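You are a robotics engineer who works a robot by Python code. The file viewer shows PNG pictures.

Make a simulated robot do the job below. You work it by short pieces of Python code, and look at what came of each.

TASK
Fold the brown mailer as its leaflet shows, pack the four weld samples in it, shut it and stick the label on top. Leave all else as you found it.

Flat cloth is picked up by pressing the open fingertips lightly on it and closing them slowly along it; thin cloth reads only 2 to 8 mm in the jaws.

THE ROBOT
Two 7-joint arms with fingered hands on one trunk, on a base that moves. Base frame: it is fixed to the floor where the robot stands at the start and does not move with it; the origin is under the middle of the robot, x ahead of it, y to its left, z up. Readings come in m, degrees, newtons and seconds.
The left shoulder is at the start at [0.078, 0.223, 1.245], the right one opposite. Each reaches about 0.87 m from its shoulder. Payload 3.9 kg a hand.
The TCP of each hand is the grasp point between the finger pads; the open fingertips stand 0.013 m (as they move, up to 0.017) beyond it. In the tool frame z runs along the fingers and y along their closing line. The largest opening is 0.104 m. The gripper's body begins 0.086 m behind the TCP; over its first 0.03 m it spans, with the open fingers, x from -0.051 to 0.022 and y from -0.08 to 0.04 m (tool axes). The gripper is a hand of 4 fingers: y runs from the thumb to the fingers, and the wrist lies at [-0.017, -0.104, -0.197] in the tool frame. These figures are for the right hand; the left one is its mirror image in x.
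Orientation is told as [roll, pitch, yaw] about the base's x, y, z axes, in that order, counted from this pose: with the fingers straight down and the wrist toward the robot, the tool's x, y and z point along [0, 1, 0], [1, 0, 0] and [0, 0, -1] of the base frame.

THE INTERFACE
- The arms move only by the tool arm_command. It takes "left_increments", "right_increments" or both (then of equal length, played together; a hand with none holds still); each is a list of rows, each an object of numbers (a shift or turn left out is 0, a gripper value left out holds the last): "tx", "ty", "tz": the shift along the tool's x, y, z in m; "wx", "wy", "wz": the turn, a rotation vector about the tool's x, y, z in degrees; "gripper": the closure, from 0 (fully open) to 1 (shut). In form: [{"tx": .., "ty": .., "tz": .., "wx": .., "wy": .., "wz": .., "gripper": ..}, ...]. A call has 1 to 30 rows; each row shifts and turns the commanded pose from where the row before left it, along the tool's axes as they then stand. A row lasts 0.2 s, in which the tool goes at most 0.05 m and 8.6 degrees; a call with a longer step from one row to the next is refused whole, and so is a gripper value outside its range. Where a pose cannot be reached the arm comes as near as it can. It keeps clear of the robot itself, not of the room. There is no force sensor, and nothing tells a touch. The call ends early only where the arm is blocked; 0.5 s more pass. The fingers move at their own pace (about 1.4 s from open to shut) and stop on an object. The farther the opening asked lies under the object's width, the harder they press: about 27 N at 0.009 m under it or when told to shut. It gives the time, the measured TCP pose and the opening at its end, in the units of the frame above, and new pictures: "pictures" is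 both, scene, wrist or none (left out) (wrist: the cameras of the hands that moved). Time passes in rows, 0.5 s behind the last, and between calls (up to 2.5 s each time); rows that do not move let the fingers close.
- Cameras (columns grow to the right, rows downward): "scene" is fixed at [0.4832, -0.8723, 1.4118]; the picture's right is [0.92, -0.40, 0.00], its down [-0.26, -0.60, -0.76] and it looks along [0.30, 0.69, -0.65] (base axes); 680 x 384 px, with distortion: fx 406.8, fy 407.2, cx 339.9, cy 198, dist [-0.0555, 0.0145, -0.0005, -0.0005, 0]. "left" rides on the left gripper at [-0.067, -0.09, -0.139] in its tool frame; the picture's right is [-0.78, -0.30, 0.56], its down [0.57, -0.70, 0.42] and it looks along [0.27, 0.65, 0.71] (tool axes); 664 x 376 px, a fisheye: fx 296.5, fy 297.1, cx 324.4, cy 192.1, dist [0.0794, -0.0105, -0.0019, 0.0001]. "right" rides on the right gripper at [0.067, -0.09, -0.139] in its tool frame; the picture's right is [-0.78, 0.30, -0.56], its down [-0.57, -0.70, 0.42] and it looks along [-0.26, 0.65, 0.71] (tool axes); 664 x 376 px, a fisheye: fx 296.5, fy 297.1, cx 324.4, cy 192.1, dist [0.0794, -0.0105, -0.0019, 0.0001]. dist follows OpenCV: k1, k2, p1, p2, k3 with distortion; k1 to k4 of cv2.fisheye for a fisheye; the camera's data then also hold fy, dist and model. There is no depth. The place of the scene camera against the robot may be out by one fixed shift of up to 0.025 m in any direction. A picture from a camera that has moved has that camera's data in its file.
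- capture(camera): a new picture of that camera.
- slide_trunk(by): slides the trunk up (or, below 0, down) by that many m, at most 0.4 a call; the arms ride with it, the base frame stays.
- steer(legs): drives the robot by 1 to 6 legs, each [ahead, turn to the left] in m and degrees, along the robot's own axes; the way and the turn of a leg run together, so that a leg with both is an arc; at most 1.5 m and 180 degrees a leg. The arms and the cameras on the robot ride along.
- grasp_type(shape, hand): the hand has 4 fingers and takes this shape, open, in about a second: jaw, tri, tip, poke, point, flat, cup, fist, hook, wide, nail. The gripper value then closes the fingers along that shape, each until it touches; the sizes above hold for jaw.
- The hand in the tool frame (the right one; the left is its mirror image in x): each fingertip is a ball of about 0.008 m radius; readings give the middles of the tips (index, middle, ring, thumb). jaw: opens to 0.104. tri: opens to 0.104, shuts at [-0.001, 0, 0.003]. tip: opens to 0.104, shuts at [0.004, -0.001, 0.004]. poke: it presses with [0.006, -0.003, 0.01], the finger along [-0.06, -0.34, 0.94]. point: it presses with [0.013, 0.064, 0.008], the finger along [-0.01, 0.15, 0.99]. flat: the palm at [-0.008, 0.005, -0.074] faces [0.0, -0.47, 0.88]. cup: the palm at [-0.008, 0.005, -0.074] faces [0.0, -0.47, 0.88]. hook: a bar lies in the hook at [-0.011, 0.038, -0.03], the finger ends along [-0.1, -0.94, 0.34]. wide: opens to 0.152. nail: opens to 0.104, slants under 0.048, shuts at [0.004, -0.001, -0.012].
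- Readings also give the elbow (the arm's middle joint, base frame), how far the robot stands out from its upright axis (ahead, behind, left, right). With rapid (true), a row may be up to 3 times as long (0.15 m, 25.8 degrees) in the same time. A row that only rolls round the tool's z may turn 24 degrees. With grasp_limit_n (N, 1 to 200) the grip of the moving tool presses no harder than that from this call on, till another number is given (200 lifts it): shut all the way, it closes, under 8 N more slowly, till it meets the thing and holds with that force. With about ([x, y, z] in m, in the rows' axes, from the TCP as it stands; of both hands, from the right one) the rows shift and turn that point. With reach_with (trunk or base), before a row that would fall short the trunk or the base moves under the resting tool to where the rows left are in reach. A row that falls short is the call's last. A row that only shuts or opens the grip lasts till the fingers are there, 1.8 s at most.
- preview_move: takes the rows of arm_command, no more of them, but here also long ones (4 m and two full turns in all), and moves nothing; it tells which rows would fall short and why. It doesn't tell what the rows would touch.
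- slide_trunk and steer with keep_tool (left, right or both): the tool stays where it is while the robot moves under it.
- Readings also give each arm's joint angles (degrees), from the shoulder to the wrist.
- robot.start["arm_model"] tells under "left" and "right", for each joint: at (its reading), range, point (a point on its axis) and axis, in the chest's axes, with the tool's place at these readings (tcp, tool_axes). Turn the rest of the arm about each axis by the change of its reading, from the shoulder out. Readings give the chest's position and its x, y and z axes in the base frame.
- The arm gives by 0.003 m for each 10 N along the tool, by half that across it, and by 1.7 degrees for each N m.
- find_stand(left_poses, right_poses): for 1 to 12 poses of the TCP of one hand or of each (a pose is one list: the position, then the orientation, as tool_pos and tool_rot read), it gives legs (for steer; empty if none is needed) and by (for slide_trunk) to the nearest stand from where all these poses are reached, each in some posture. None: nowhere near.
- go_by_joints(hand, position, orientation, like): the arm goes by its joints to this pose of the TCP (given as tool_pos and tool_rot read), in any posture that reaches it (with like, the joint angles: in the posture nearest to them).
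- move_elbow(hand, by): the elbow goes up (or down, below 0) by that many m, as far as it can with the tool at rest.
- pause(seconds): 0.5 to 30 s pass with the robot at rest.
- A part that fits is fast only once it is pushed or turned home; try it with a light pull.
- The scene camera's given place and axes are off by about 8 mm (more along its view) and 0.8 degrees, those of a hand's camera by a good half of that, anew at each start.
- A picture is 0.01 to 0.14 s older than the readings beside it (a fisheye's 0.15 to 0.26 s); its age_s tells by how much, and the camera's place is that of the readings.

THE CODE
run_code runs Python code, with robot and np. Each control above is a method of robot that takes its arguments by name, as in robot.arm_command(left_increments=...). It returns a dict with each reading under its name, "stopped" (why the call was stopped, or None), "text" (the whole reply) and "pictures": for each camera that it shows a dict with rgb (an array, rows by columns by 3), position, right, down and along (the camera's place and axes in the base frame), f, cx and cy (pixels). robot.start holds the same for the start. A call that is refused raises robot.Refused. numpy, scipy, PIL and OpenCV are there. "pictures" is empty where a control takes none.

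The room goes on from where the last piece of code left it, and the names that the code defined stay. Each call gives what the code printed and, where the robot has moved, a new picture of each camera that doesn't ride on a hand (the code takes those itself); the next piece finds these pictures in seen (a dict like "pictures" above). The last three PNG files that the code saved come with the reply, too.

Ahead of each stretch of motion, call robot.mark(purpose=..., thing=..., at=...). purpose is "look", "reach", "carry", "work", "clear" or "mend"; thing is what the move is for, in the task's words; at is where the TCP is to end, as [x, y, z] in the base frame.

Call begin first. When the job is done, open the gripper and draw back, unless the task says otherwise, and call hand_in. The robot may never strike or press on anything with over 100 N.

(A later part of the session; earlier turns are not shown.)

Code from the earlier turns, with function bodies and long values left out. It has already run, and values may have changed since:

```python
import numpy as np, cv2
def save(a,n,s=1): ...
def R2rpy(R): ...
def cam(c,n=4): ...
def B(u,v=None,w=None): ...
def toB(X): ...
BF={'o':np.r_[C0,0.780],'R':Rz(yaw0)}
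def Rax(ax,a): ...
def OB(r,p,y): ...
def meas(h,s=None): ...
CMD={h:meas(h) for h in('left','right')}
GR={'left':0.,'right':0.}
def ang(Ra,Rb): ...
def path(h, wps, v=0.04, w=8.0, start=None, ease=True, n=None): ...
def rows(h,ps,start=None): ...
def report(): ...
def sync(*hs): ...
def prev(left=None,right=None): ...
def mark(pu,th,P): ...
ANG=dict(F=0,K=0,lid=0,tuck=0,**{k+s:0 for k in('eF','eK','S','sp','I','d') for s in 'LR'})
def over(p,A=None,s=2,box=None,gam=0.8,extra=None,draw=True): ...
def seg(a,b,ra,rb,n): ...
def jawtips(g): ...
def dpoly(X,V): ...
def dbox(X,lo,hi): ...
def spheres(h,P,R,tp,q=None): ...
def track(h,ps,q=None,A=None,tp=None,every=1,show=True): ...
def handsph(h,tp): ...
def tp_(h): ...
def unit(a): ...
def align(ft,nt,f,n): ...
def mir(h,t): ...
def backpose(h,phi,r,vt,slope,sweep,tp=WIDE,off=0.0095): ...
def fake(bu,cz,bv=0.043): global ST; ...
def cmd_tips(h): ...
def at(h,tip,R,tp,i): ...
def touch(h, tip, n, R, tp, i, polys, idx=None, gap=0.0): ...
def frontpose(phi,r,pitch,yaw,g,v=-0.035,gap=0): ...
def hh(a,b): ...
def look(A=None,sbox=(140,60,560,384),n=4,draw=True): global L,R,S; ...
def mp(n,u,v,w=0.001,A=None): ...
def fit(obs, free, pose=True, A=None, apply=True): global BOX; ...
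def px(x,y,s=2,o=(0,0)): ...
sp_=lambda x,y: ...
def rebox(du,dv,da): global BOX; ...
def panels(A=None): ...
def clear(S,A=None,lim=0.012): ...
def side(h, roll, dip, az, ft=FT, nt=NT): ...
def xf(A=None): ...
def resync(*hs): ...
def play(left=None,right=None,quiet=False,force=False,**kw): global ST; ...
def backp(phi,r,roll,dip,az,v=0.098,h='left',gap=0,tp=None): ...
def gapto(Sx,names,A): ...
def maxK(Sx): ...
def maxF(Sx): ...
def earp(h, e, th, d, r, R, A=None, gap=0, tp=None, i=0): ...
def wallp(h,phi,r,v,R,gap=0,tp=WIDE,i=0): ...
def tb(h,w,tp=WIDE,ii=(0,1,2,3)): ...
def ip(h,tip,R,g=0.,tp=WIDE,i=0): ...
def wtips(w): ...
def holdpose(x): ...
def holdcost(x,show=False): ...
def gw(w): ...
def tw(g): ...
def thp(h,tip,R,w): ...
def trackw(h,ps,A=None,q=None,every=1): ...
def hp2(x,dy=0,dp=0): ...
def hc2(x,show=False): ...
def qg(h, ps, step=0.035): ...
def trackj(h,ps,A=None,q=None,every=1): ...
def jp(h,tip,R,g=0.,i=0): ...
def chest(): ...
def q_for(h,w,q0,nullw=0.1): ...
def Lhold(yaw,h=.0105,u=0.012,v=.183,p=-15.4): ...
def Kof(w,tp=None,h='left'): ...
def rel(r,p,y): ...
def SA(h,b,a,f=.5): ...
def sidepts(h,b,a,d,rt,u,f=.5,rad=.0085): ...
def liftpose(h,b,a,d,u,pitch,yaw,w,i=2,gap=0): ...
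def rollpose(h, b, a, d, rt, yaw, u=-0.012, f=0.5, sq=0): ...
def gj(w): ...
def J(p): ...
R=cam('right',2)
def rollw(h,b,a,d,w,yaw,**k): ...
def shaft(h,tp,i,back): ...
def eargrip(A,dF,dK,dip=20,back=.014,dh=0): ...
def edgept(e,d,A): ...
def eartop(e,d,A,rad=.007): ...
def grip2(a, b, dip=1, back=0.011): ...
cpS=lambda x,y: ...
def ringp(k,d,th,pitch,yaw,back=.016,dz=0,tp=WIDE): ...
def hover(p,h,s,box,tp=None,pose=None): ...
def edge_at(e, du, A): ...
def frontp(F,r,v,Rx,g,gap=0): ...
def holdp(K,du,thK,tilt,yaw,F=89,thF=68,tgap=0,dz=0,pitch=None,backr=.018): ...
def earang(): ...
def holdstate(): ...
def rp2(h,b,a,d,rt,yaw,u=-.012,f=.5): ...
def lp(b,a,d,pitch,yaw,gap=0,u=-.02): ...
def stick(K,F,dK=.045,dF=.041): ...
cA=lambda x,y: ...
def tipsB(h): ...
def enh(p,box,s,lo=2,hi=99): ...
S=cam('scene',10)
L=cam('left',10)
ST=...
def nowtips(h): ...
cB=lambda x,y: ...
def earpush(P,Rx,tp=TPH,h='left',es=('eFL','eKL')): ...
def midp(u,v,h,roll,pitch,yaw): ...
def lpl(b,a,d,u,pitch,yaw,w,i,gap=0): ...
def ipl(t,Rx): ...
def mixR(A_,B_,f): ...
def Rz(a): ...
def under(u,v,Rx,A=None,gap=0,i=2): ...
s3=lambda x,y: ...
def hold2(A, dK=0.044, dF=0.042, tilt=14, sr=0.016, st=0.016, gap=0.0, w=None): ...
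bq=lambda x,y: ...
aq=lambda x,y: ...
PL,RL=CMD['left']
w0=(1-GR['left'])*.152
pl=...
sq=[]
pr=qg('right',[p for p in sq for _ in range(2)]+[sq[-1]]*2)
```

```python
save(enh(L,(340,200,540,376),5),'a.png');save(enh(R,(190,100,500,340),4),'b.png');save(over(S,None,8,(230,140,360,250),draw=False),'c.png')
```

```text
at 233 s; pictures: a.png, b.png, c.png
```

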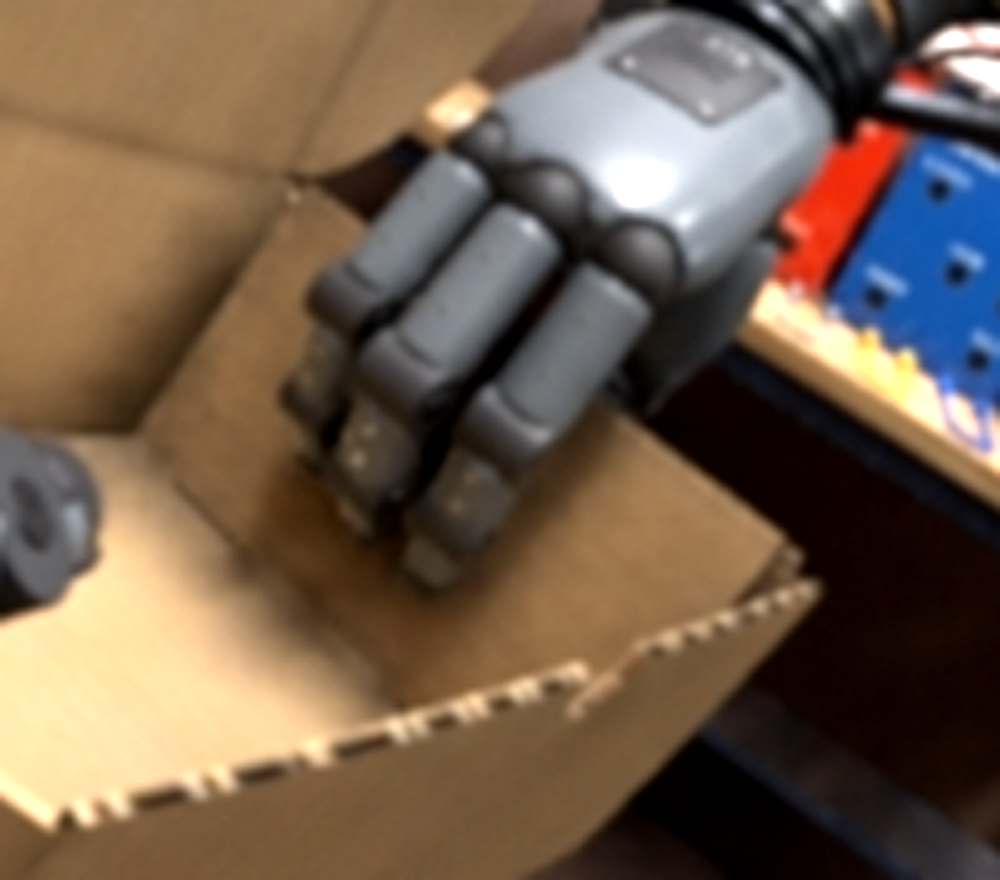

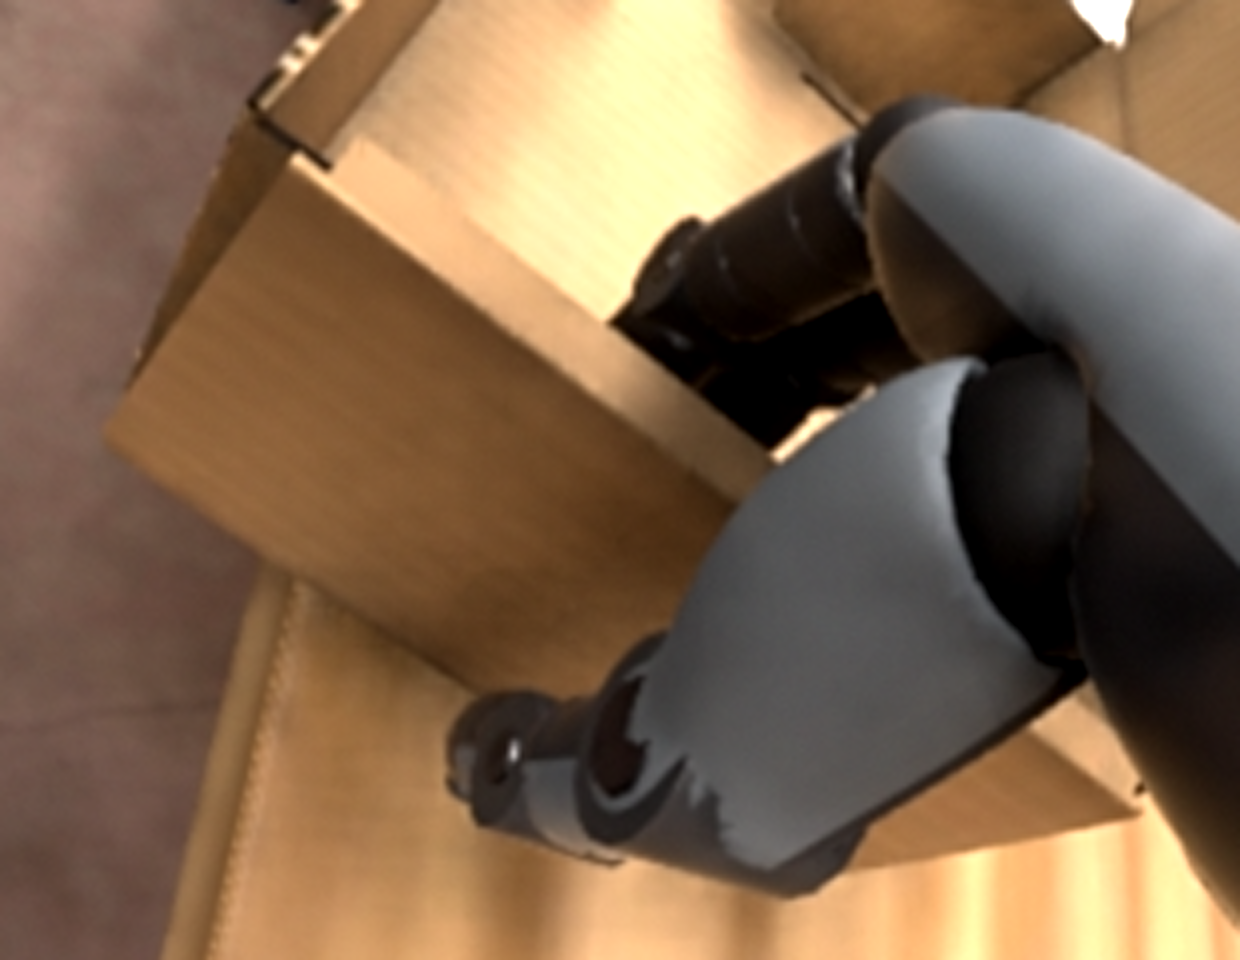

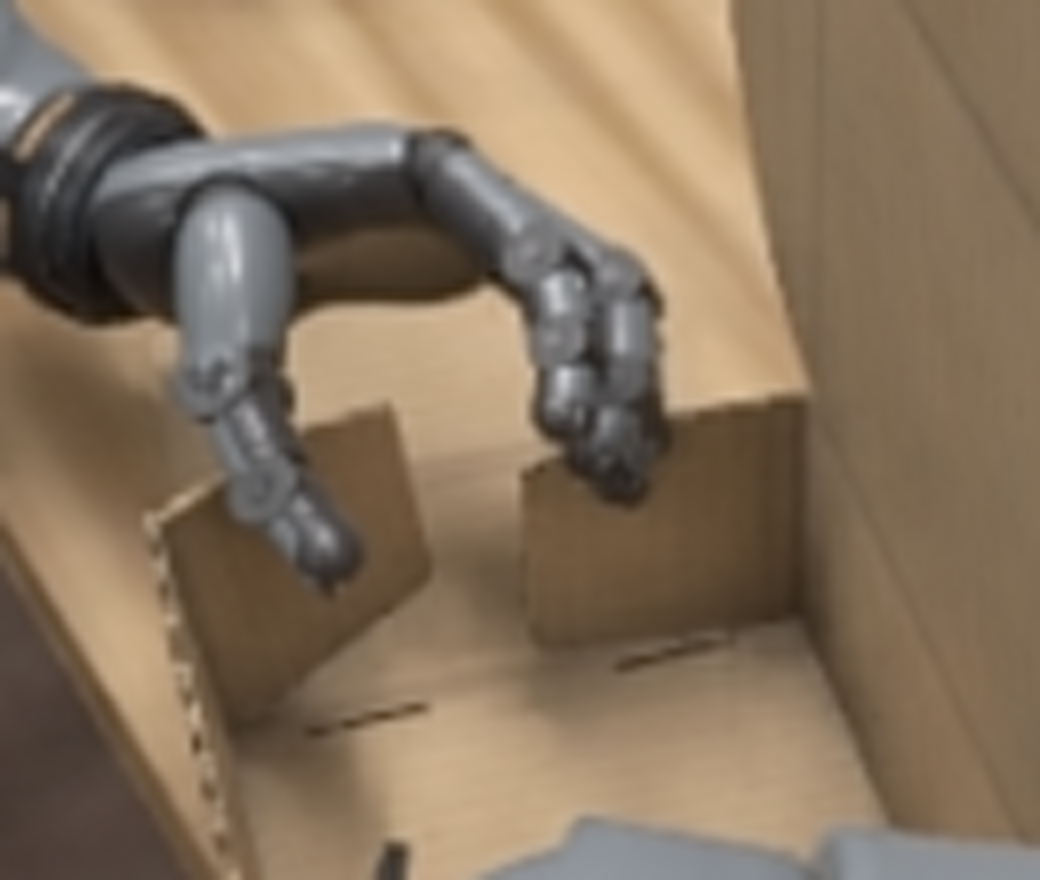

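```python
c8=lambda x,y:px(x,y,8,(230,140));b4=lambda x,y:px(x,y,4,(190,100));a5=lambda x,y:px(x,y,5,(340,200))
ANG.update(spR=88,IR=90)
fit([(S,c8(230,735),'floor',-.0805,.1205,.003),(S,c8(803,615),'floor',.0805,.1205,.003),(S,c8(150,520),'F',-.162,.12,0.0015),(S,c8(805,395),'K',.162,.12,.003),(S,c8(308,735),'floor',-.0585,.1167,.003),(S,c8(428,707),'floor',-.0255,.1167,.003),(S,c8(615,668),'floor',.0255,.1167,.003),
(R,b4(103,432),'SR',-.081,-.1235,0),(R,b4(295,155),'SR',-.081,-.206,0),(R,b4(1135,815),'SR',.081,-.206,0),(R,b4(250,103),'F',-.162,-.12,0),(R,b4(1115,45),'K',.162,.112,.003),(L,a5(135,432),'IR',.074,-.293,0),(L,a5(820,588),'F',-.162,-.12,0),(L,a5(298,178),'K',.162,-.112,.003),
(S,c8(390,402),'eFL',-.144,.194),(S,c8(430,575),'eFL',-.086,.194),(S,c8(522,475),'eKL',.144,.194),(S,sp_(592,86),'tuck',.392,.092),(S,sp_(779,593),'dR',.282,-.186)],['F','K','eFL','eKL','SR','IR','lid'])
print(tipsB('right'),tipsB('left'));holdstate();look()
```

```text
box [ -0.1243   0.0443 -14.6471] {'F': 86.3, 'K': 92.2, 'eFL': 59.2, 'eKL': 82.8, 'SR': 91.3, 'IR': 84.7, 'lid': -4.0} res [-0.9 -0.1  1.2 -0.7  0.5 -1.5 -0.6 -1.7  0.1 -1.   0.6 -0.8  0.6 -0.9 -3.1  2.5 -0.8 -0.1  3.  -0.3  0.5 -1.5 -0.8  0.4  0.  -0.   0.4 -1.1 -3.1  1.4  0.8
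  0.2 -0.2 -1.3 -0.8  0.1  0.4 -0.1 -0.6  0.7]
[[-0.0179 -0.1038  0.0378]
 [ 0.0019 -0.1028  0.0382]
 [ 0.0215 -0.1029  0.0427]
 [-0.0076 -0.1505  0.0394]] [[ 0.0088  0.0885  0.1174]
 [ 0.0173  0.0945  0.0989]
 [ 0.0245  0.1037  0.0812]
 [-0.0493  0.0933  0.0842]]
eKL axis to edge 0.0122 at mm from tip 20 d 48
eFL axis to edge 0.0196 at mm from tip 42 d 38
at 233 s; pictures: l.png, r.png, s.png
```

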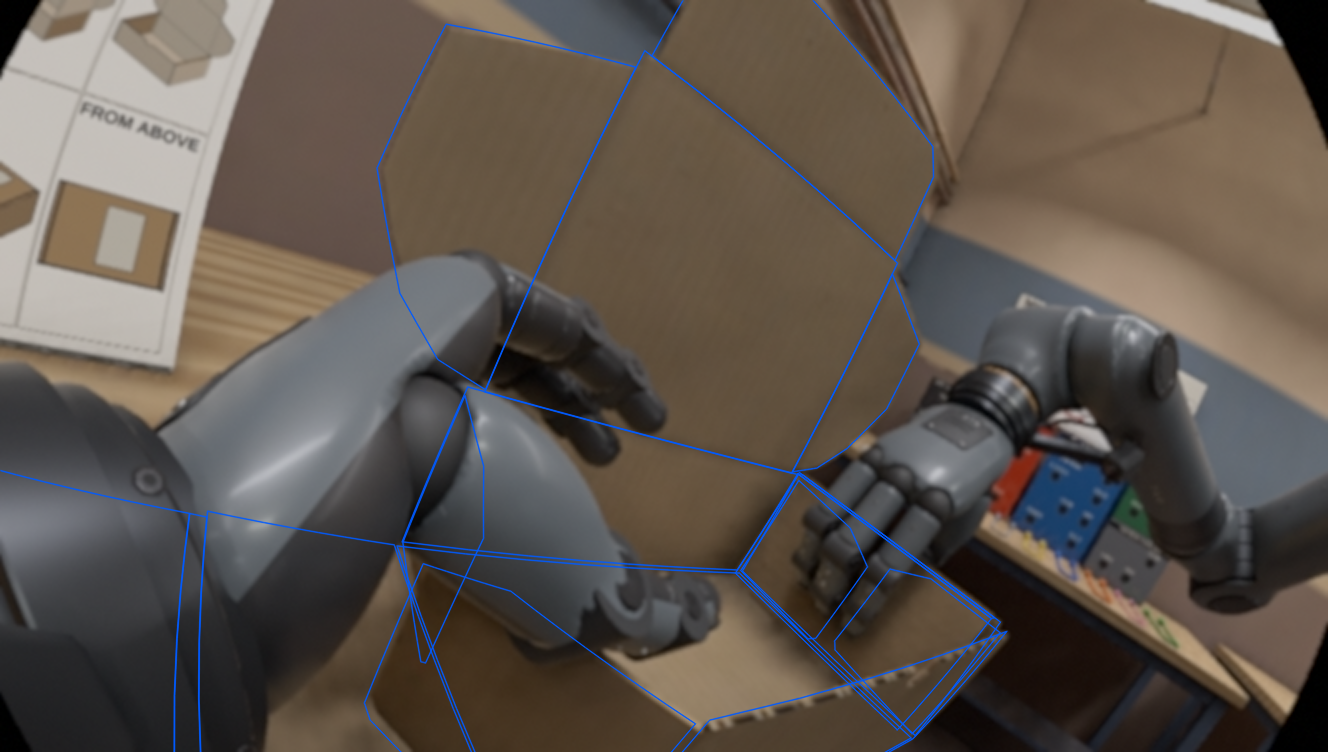

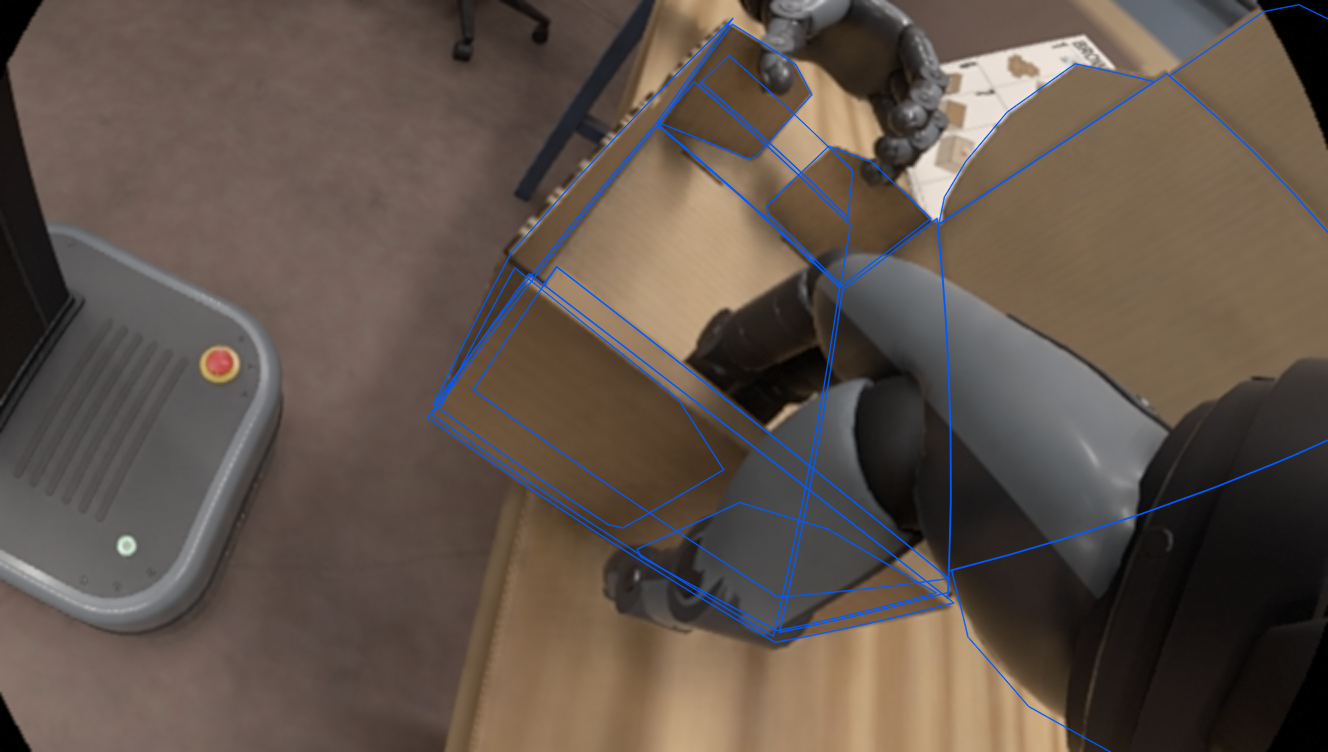

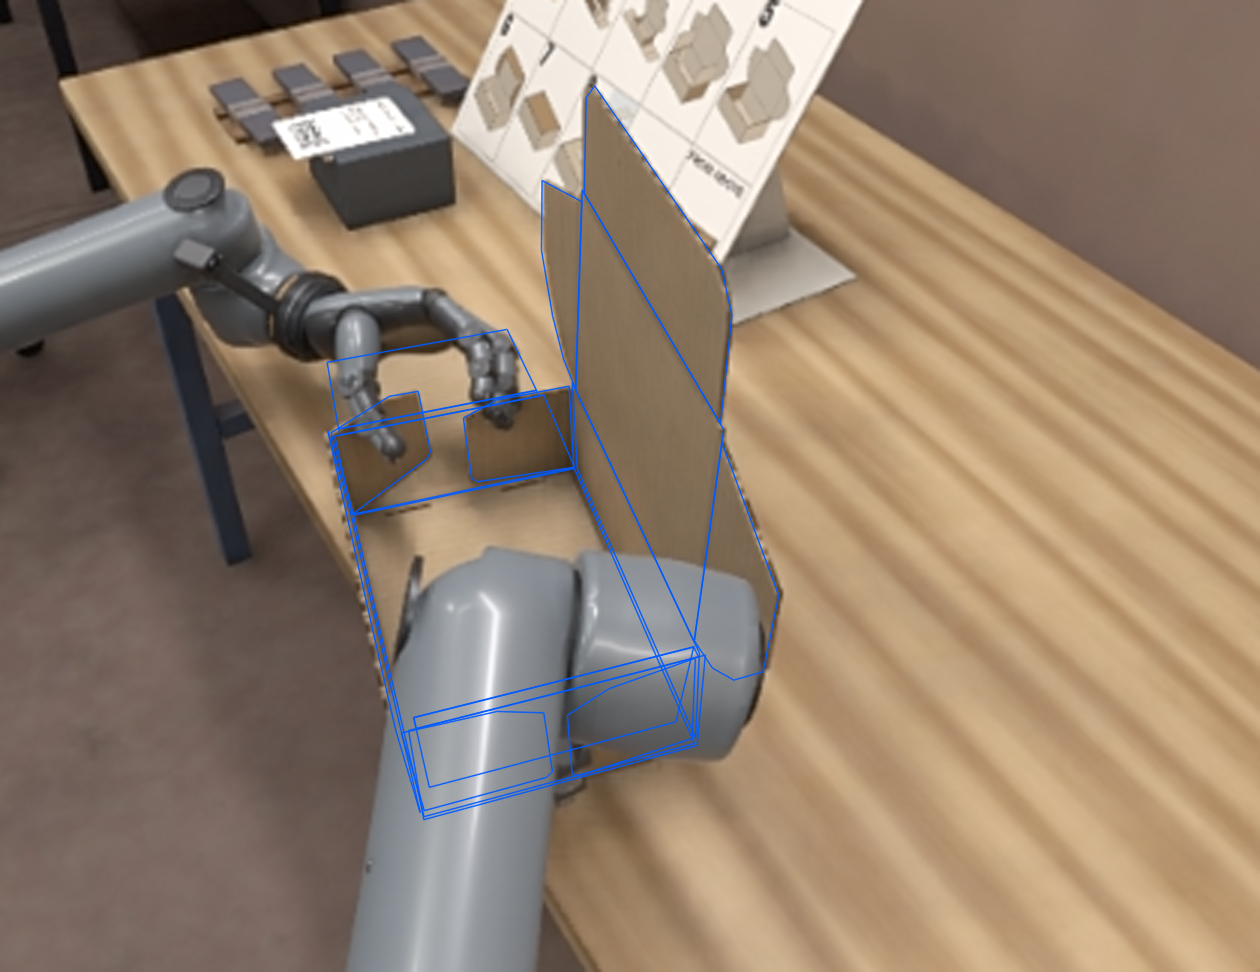

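```python
PR,RR=CMD['right'];p0=toB(PR);g0=GR['right'];print(p0,g0,R2rpy(BF['R'].T@RR))
R1=OB(0,0,89.5)
pr=[(B([p0[0],p0[1]+(-.1208-p0[1])*s,p0[2]-.002*s]),mixR(RR,R1,s),g) for s,g in((.35,g0+.06),(.35,g0+.06),(.7,g0+.12),(.7,g0+.12),(1,g0+.18),(1,g0+.18),(1,1.),(1,1.))]
P1=pr[-1][0];pr+=[(P1-[0,0,z],R1,1.) for z in(.002,.004,.006,.006)]
mark('work','right inner wall of the mailer: press it out against the ears and down',pr[-1][0])
play(right=pr)
print(tipsB('right'),tipsB('left'));look({'IR':91,'spR':89,'SR':90})
```

```text
[-0.0107 -0.1266  0.0441] 0.7090714282194444 [ 0.      0.6512 90.5926]
left B [-0.0179  0.095   0.0966] err mm [-0.2 -0.9  1.4] deg 0.3 w 0.0502 q [-7.1, 29.5, -2.1, 111.9, 113.2, -54.7, -13.2]
right B [-0.0093 -0.1209  0.0411] err mm [ 1.4 -0.1  5. ] deg 0.8 w 0.0122 q [13.7, 52.5, -30.3, 130.6, 68.1, -68.6, -23.2]
[[-0.0175 -0.1076  0.0374]
 [ 0.0017 -0.1076  0.0378]
 [ 0.0221 -0.107   0.043 ]
 [-0.0089 -0.1285  0.0404]] [[ 0.0086  0.0881  0.1164]
 [ 0.0171  0.094   0.0978]
 [ 0.0243  0.1033  0.0801]
 [-0.0495  0.0929  0.0833]]
at 236 s; pictures: scene, l.png, r.png, s.png
```

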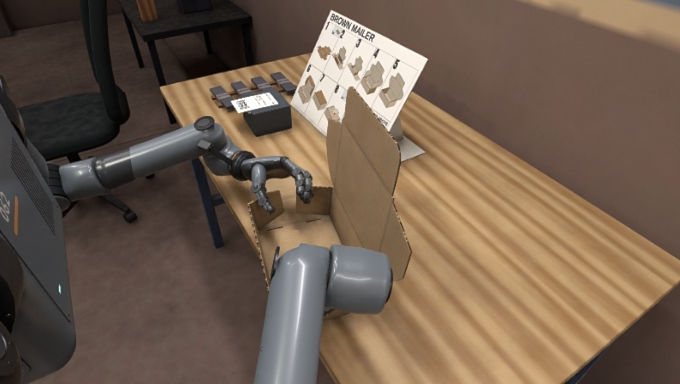

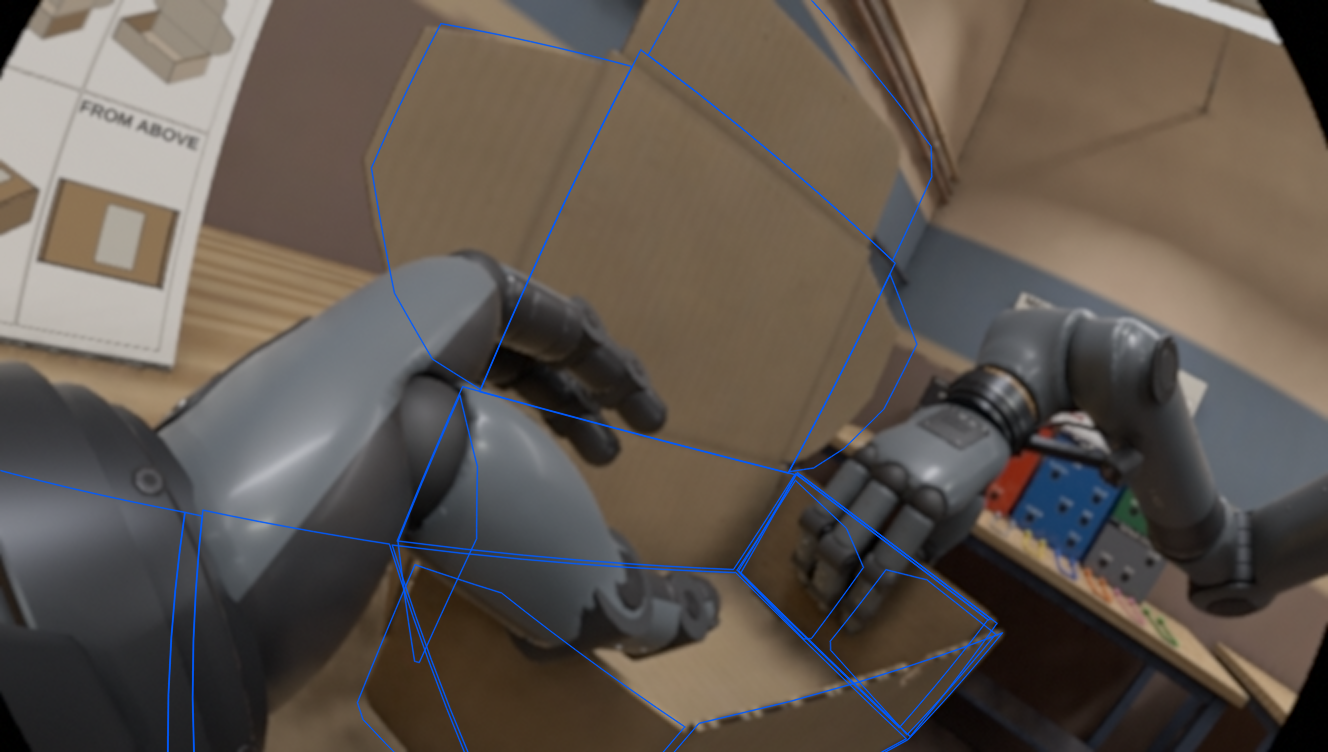

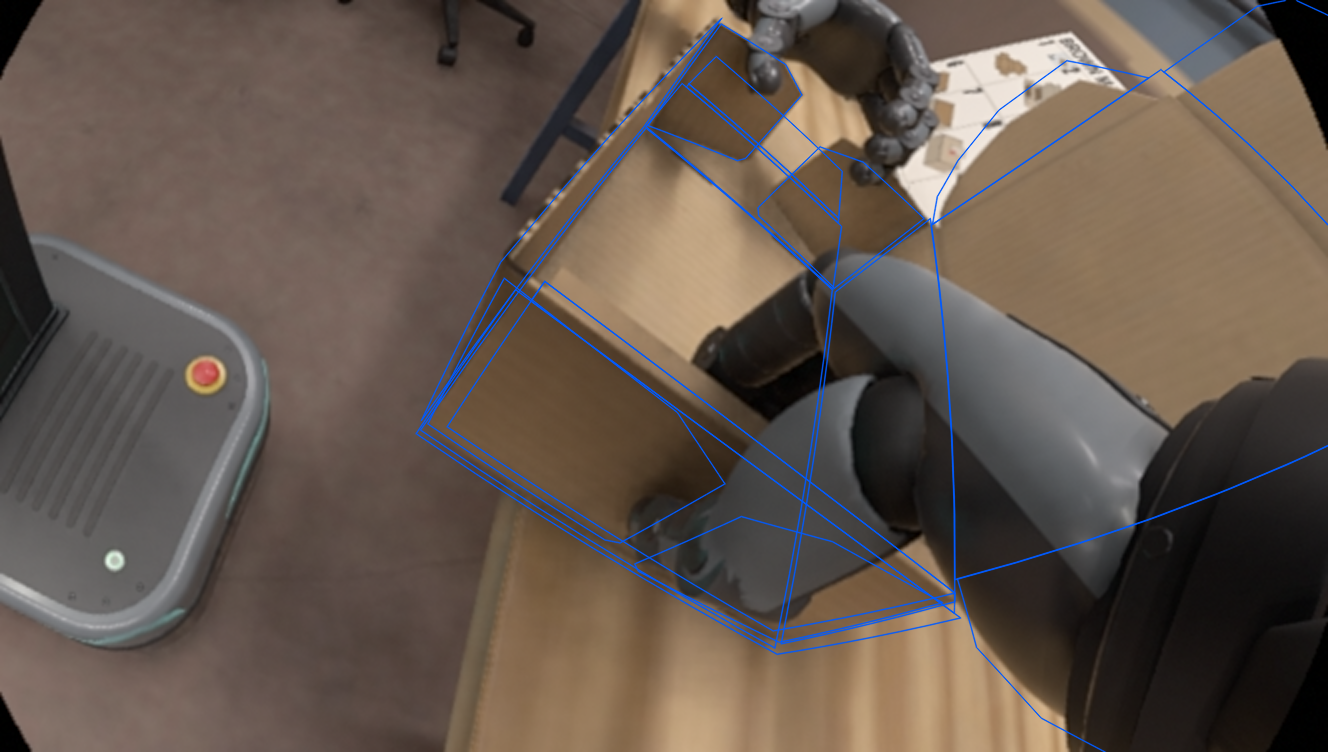

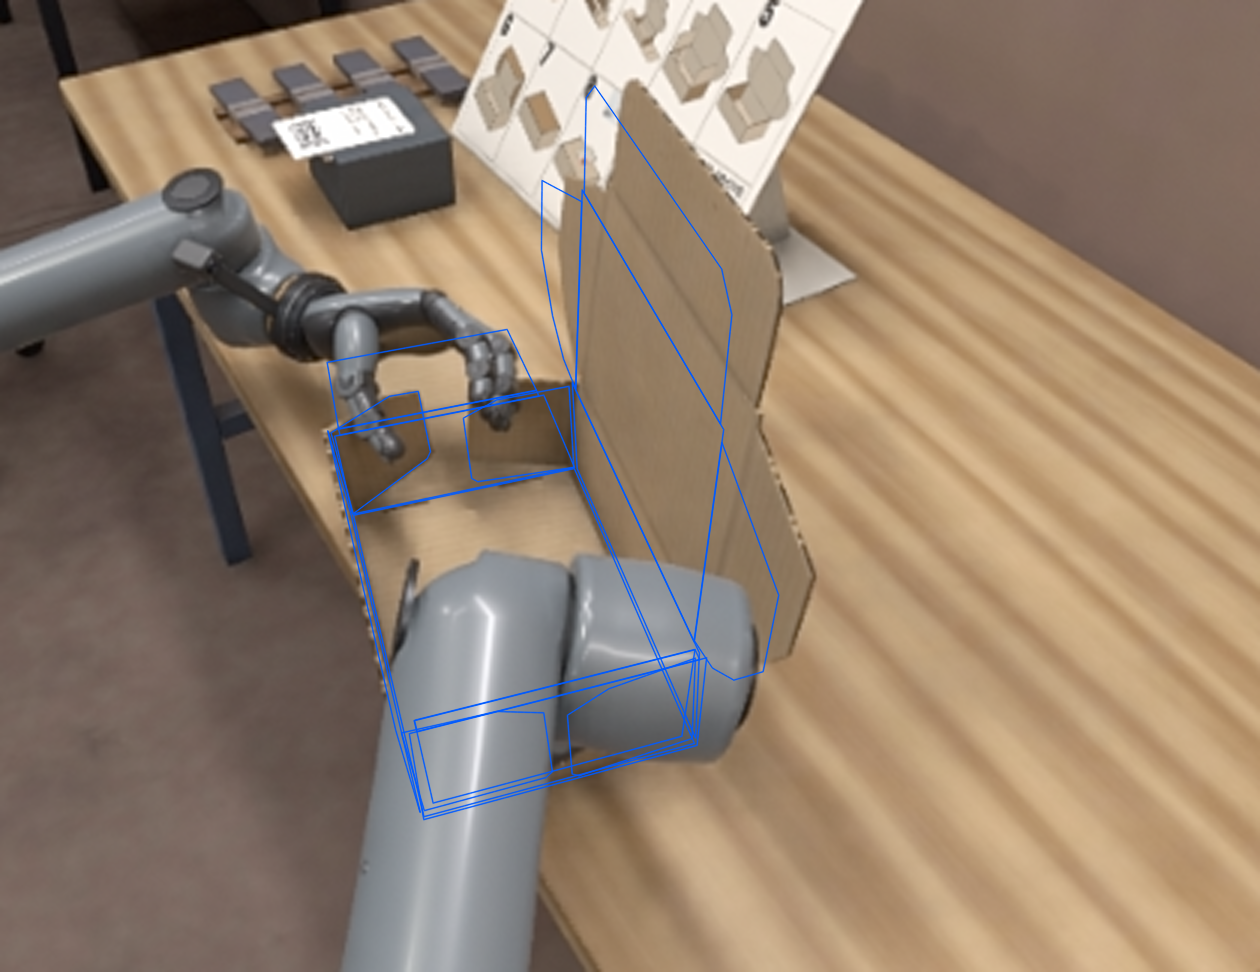

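```python
L=cam('left',8);R=cam('right',8)
save(enh(L,(350,220,520,376),6),'a.png');save(enh(R,(190,100,500,340),4),'b.png');print(ST['text'])
```

```text
t: 235.9
left_tool_pos: [0.628, -0.2969, 0.8766]
left_tool_rot: [-74.6, -21.5, -6.4]
left_gripper_width: 0.0502
left_shape: wide
left_fingertips: [[-0.01, 0.0321, 0.0039], [0.0112, 0.0331, 0.0034], [0.0321, 0.0331, -0.0006], [0.0001, -0.0342, 0.0029]]
left_joint angles: [-7.1, 29.5, -2.1, 111.9, 113.2, -54.7, -13.2]
left_elbow: [0.1867, -0.0993, 0.8879]
right_tool_pos: [0.617, -0.5127, 0.8211]
right_tool_rot: [-0.2, -0.6, 84.8]
right_gripper_width: 0.0122
right_shape: jaw
right_fingertips: [[0.0082, 0.0132, 0.0038], [-0.011, 0.0132, 0.0035], [-0.0314, 0.0139, -0.0016], [-0.0004, -0.0076, 0.0006]]
right_joint angles: [13.7, 52.5, -30.3, 130.6, 68.1, -68.6, -23.2]
right_elbow: [0.3939, -0.8822, 0.9702]
right joints allow a turn about the tool's z of: [130.0, -190.0]
trunk travel left (down, up): [-0.597, 0.343]
robot x, y, heading: [0.1741, -0.4674, 7.7]
stands out: [0.547, 0.24, 0.434, 0.516]
chest position: [0.1754, -0.4682, 1.1436]
chest axes: [[0.9904, 0.1383, 0.0017], [-0.1383, 0.9904, 0.0001], [-0.0017, -0.0003, 1.0]]
at 236 s; pictures: a.png, b.png
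```

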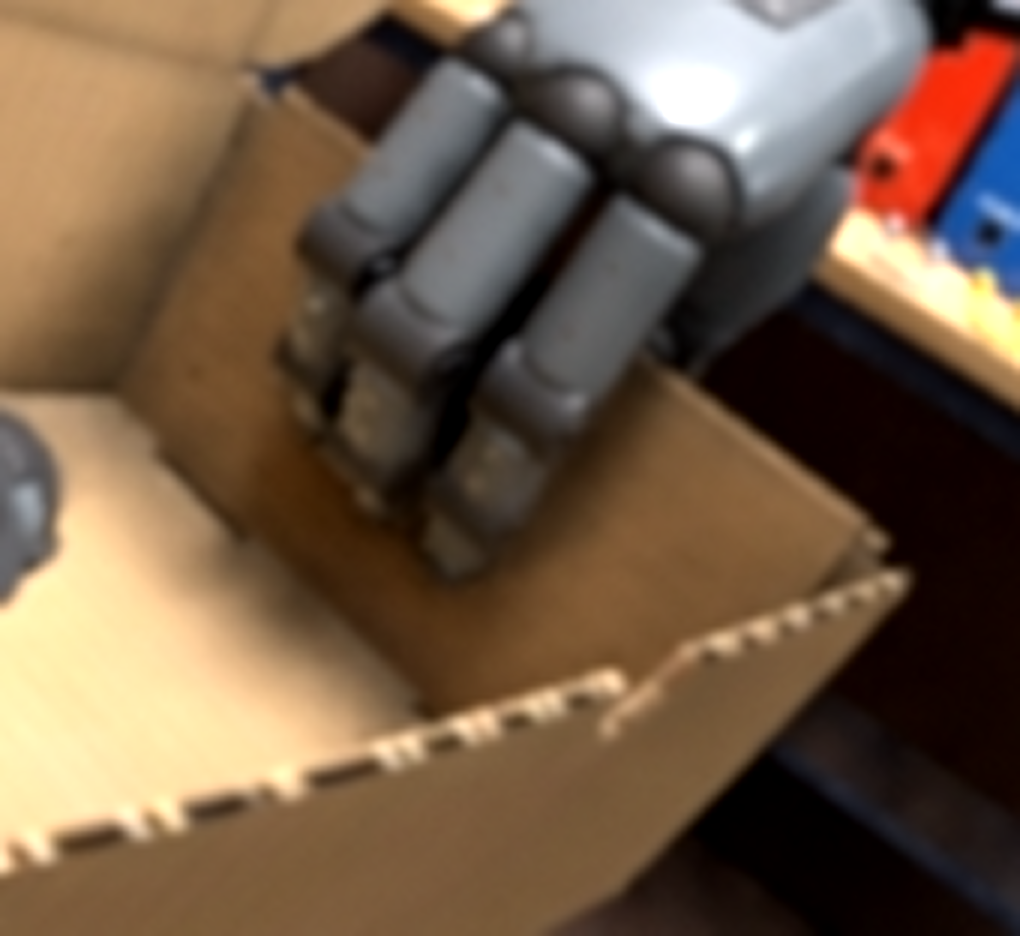

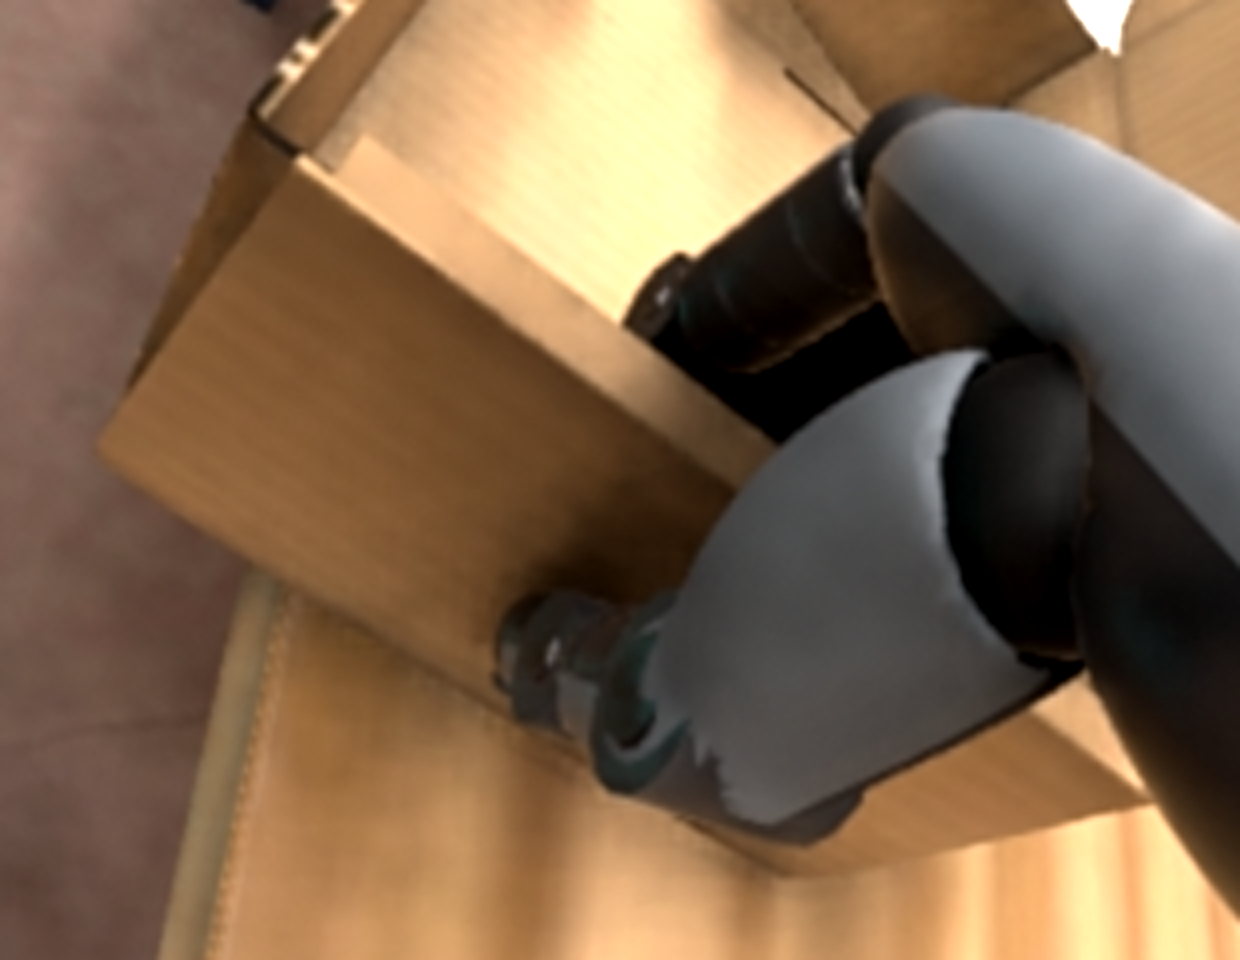

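```python
PR,RR=CMD['right'];P1=PR+[0,0,.003]+BF['R'][:,1]*.002
mark('clear','right wall of the mailer: let go to see that it holds',P1)
play(right=[(PR+[0,0,.001],RR,.68),(P1,RR,.68),(P1,RR,.68),(P1,RR,.68)])
print(tipsB('right'),tipsB('left'));look(draw=False,n=6);save(enh(L,(350,220,520,376),6),'l.png')
```

```text
left B [-0.0181  0.095   0.097 ] err mm [-0.3 -0.9  1.8] deg 0.4 w 0.0502 q [-7.1, 29.6, -2.1, 112.0, 113.2, -54.7, -13.1]
right B [-0.0107 -0.1193  0.0385] err mm [ 0.1 -0.5 -0.6] deg 0.5 w 0.0331 q [13.8, 52.4, -30.8, 130.7, 67.7, -68.8, -22.7]
[[-0.0196 -0.0951  0.0347]
 [ 0.0008 -0.0949  0.0336]
 [ 0.0212 -0.095   0.0385]
 [-0.0097 -0.1454  0.0356]] [[ 0.0085  0.088   0.1167]
 [ 0.0169  0.094   0.0982]
 [ 0.0241  0.1033  0.0804]
 [-0.0497  0.0929  0.0837]]
at 238 s; pictures: scene, r.png, s.png, l.png
```

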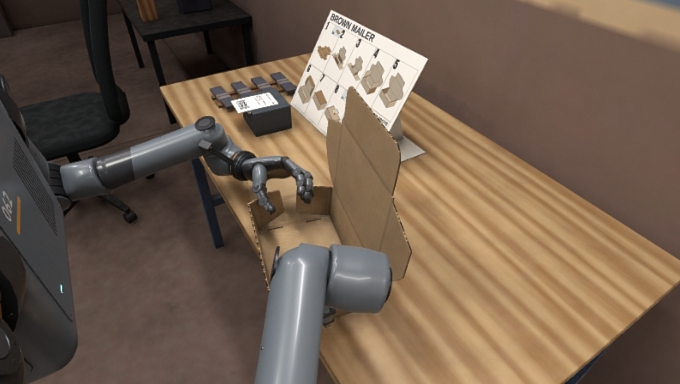

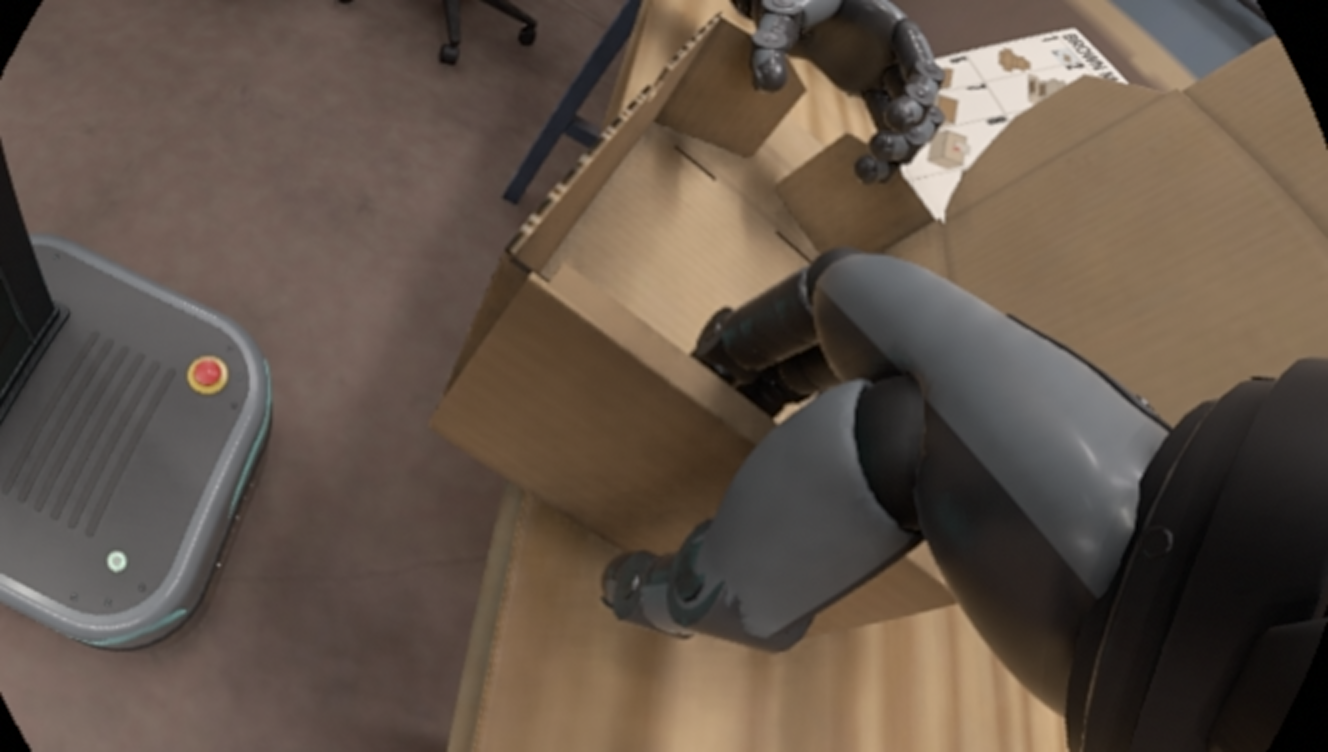

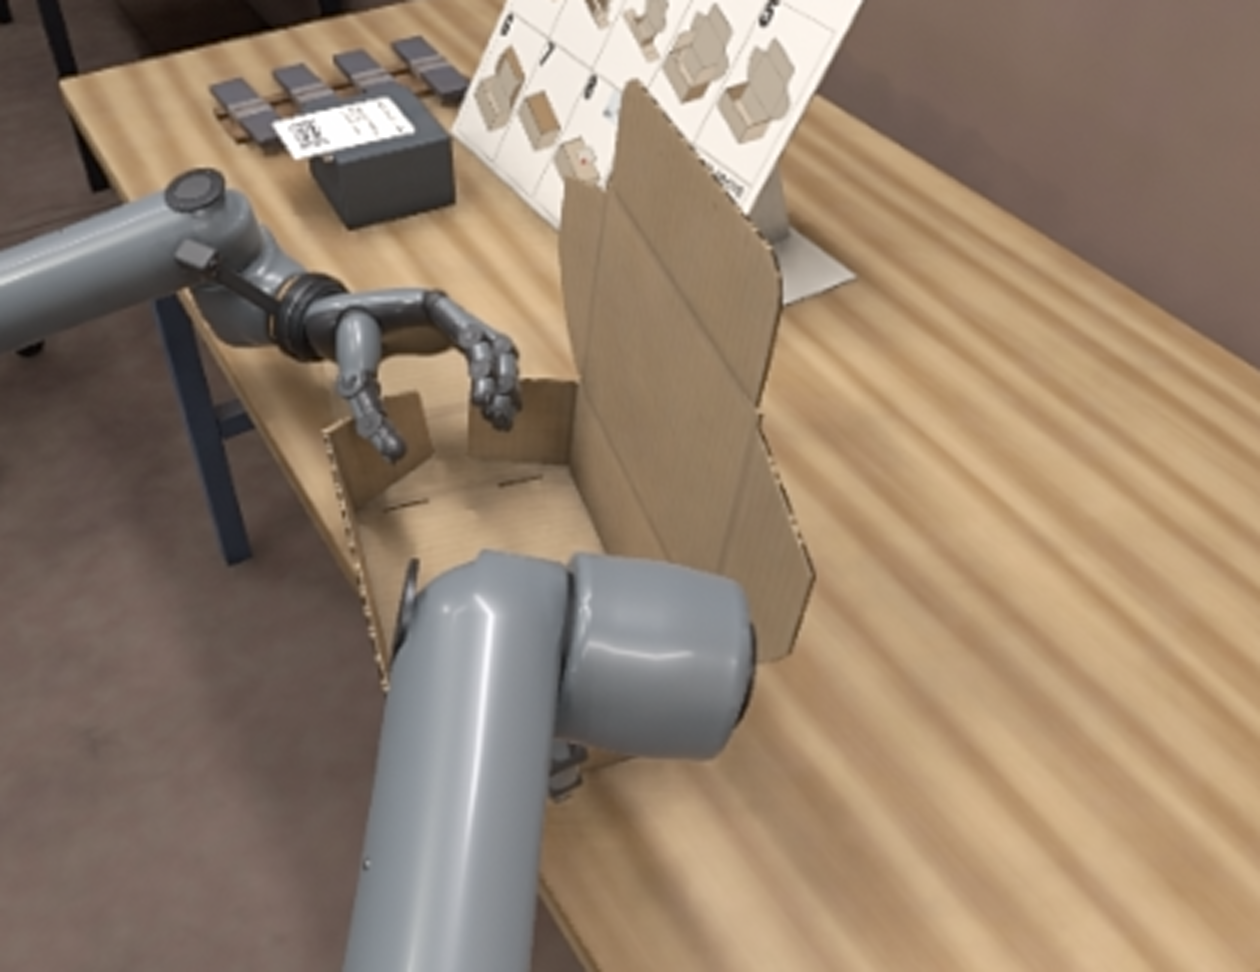

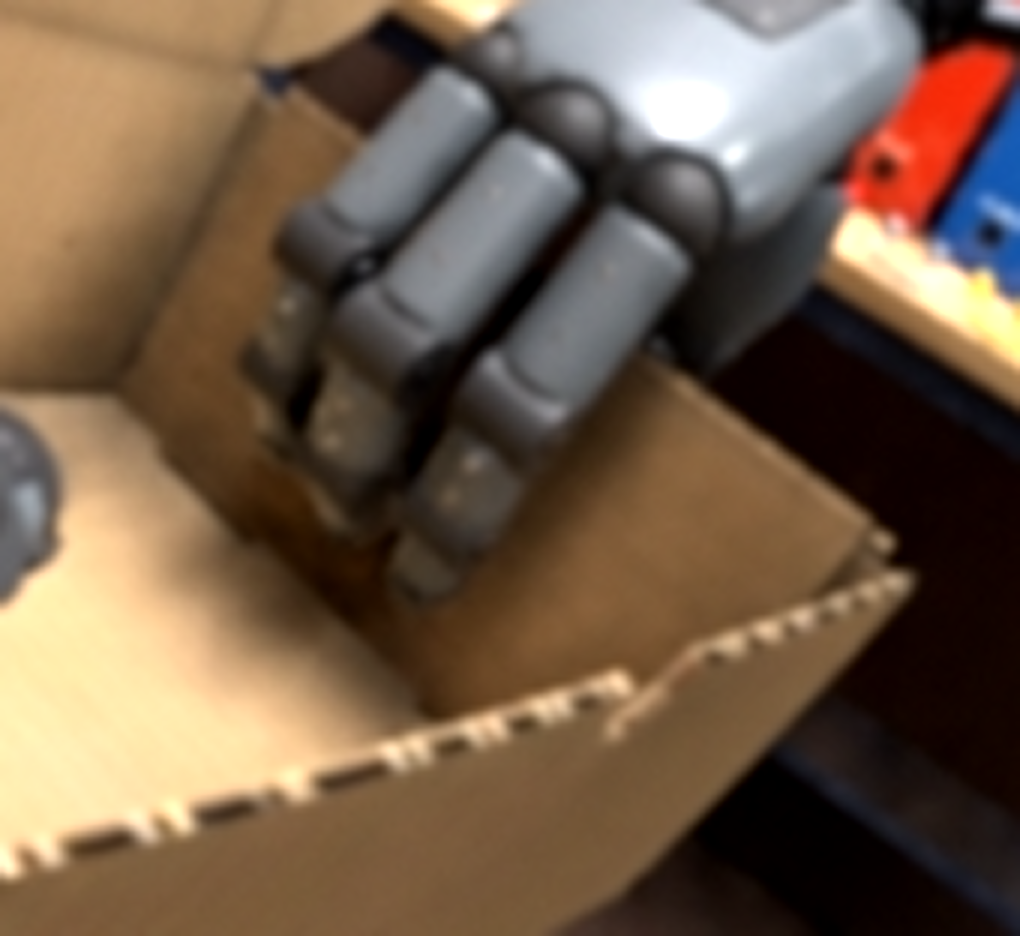

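```python
a6=lambda x,y:px(x,y,6,(350,220))
ANG.update(spR=85,IR=93)
fit([(S,sp_(326,432),'F',-.162,.12,0.0015),(S,sp_(578,382),'K',.162,.12,.003),(S,sp_(571,463),'floor',.0805,.1205,.003),(S,sp_(384,511),'floor',-.0585,.1167,.003),(S,sp_(428,500),'floor',-.0255,.1167,.003),(S,sp_(499,487),'floor',.0255,.1167,.003),(S,sp_(543,477),'floor',.0585,.1167,.003),
(R,px(433,424),'SR',-.081,-.1235,0),(R,px(531,275),'SR',-.081,-.206,0),(R,px(509,252),'F',-.162,-.12,0),(R,px(945,221),'K',.162,.112,.003),(R,px(675,147),'floor',-.0585,.1167,.003),(R,px(716,180),'floor',-.0255,.1167,.003),(L,a6(118,392),'floor',.0805,-.115,.003),(L,a6(912,577),'F',-.162,-.12,0),(L,a6(255,70),'K',.162,-.112,.003),
(S,sp_(417,392),'eFL',-.144,.194),(S,sp_(434,452),'eFL',-.086,.194),(S,sp_(469,457),'eKL',.086,.194),(S,sp_(636,79),'tuck',.392,.092),(S,sp_(815,575),'dR',.282,-.186)],['F','K','eFL','eKL','SR','lid'])
print(tipsB('right'),tipsB('left'))
PR,RR=CMD['right'];R1=OB(0,0,90);g1=GR['right'];tp=jawtips(g1)
vt=-.1195;top=at('right',B([0,vt,.087+.008]),R1,tp,1)[0];print(toB(top),toB(PR))
wr=[(B([-.011,toB(PR)[1],.085]),R1,None),(B([-.011,-.128,.109]),R1,None),(top+[0,0,.008],R1,None),(top-[0,0,.008],R1,None,.004)]
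pr=path('right',wr,v=.025);trackj('right',pr);
save(over(R,None,2,extra=np.array([B([u,vt,.087]) for u in(-.02,0,.02)])),'r.png');save(over(L,None,4,(330,180,540,376),extra=np.array([B([u,vt,.087]) for u in(-.06,0,.06)])),'l.png')
```

```text
box [ -0.1223   0.0495 -14.3182] {'F': 87.0, 'K': 87.2, 'eFL': 62.4, 'eKL': 75.0, 'SR': 92.6, 'lid': -4.2} res [ 0.5 -2.3 -0.3 -2.2  0.3 -0.1 -0.  -1.3  0.7 -1.   0.4 -1.7  0.5 -1.5 -5.   2.5 -0.3 -0.4 -0.4  0.1 -3.   1.5  0.3  0.   0.5  0.6 -6.6 -0.2 -0.6  0.9 -3.1
  1.8  1.5 -0.8 -0.5 -0.7  0.   0.   0.7 -0.7 -1.1  0.4]
[[-0.0208 -0.1005  0.0347]
 [-0.0004 -0.1005  0.0336]
 [ 0.02   -0.1007  0.0385]
 [-0.0112 -0.1509  0.0356]] [[ 0.0083  0.0824  0.1167]
 [ 0.0168  0.0883  0.0982]
 [ 0.024   0.0976  0.0804]
 [-0.0498  0.0876  0.0837]]
[-0.011  -0.1441  0.099 ] [-0.0121 -0.1243  0.0391]
0 [[-0.02, -0.099, 0.047], [0.02, -0.1, 0.051], [-0.012, -0.15, 0.048]] [ 15.  54. -30. 132.  69. -69. -21.] e0.000 m12 IR:6(#33)
1 [[-0.02, -0.1, 0.07], [0.021, -0.1, 0.074], [-0.011, -0.15, 0.072]] [ 17.  56. -29. 133.  72. -70. -20.] e0.000 m10 spR:10(#32) IR:6(#33)
2 [[-0.02, -0.101, 0.096], [0.021, -0.101, 0.1], [-0.011, -0.151, 0.098]] [ 20.  58. -27. 135.  76. -71. -18.] e0.000 m8 spR:9(#7) IR:9(#20)
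3 [[-0.02, -0.116, 0.104], [0.021, -0.116, 0.108], [-0.011, -0.166, 0.105]] [ 18.  62. -24. 136.  80. -71. -19.] e0.000 m7 SR:10(#7) spR:10(#7) IR:10(#7)
4 [[-0.02, -0.12, 0.1], [0.021, -0.12, 0.104], [-0.011, -0.169, 0.102]] [ 18.  63. -24. 136.  80. -69. -19.] e0.000 m7 SR:7(#7) spR:6(#7) IR:7(#7)
5 [[-0.02, -0.12, 0.097], [0.021, -0.12, 0.101], [-0.011, -0.169, 0.099]] [ 18.  63. -25. 136.  80. -68. -20.] e0.000 m7 eFR:12(#7) SR:3(#7) spR:3(#7) IR:4(#7)
6 [[-0.02, -0.12, 0.093], [0.021, -0.12, 0.097], [-0.011, -0.169, 0.095]] [ 18.  64. -26. 136.  80. -67. -20.] e0.000 m8 eFR:9(#7) eKR:12(#33) SR:-1(#7) spR:-1(#7) IR:1(#7)
7 [[-0.02, -0.12, 0.089], [0.021, -0.12, 0.093], [-0.011, -0.169, 0.091]] [ 18.  64. -27. 136.  80. -67. -20.] e0.000 m8 eFR:5(#7) eKR:8(#33) SR:-4(#7) spR:-5(#7) IR:-2(#7)
8 [[-0.02, -0.12, 0.087], [0.021, -0.12, 0.091], [-0.011, -0.169, 0.089]] [ 18.  64. -27. 136.  80. -66. -20.] e0.000 m8 eFR:3(#7) eKR:6(#33) SR:-6(#7) spR:-7(#7) IR:-3(#7)
at 238 s; pictures: r.png, l.png
```

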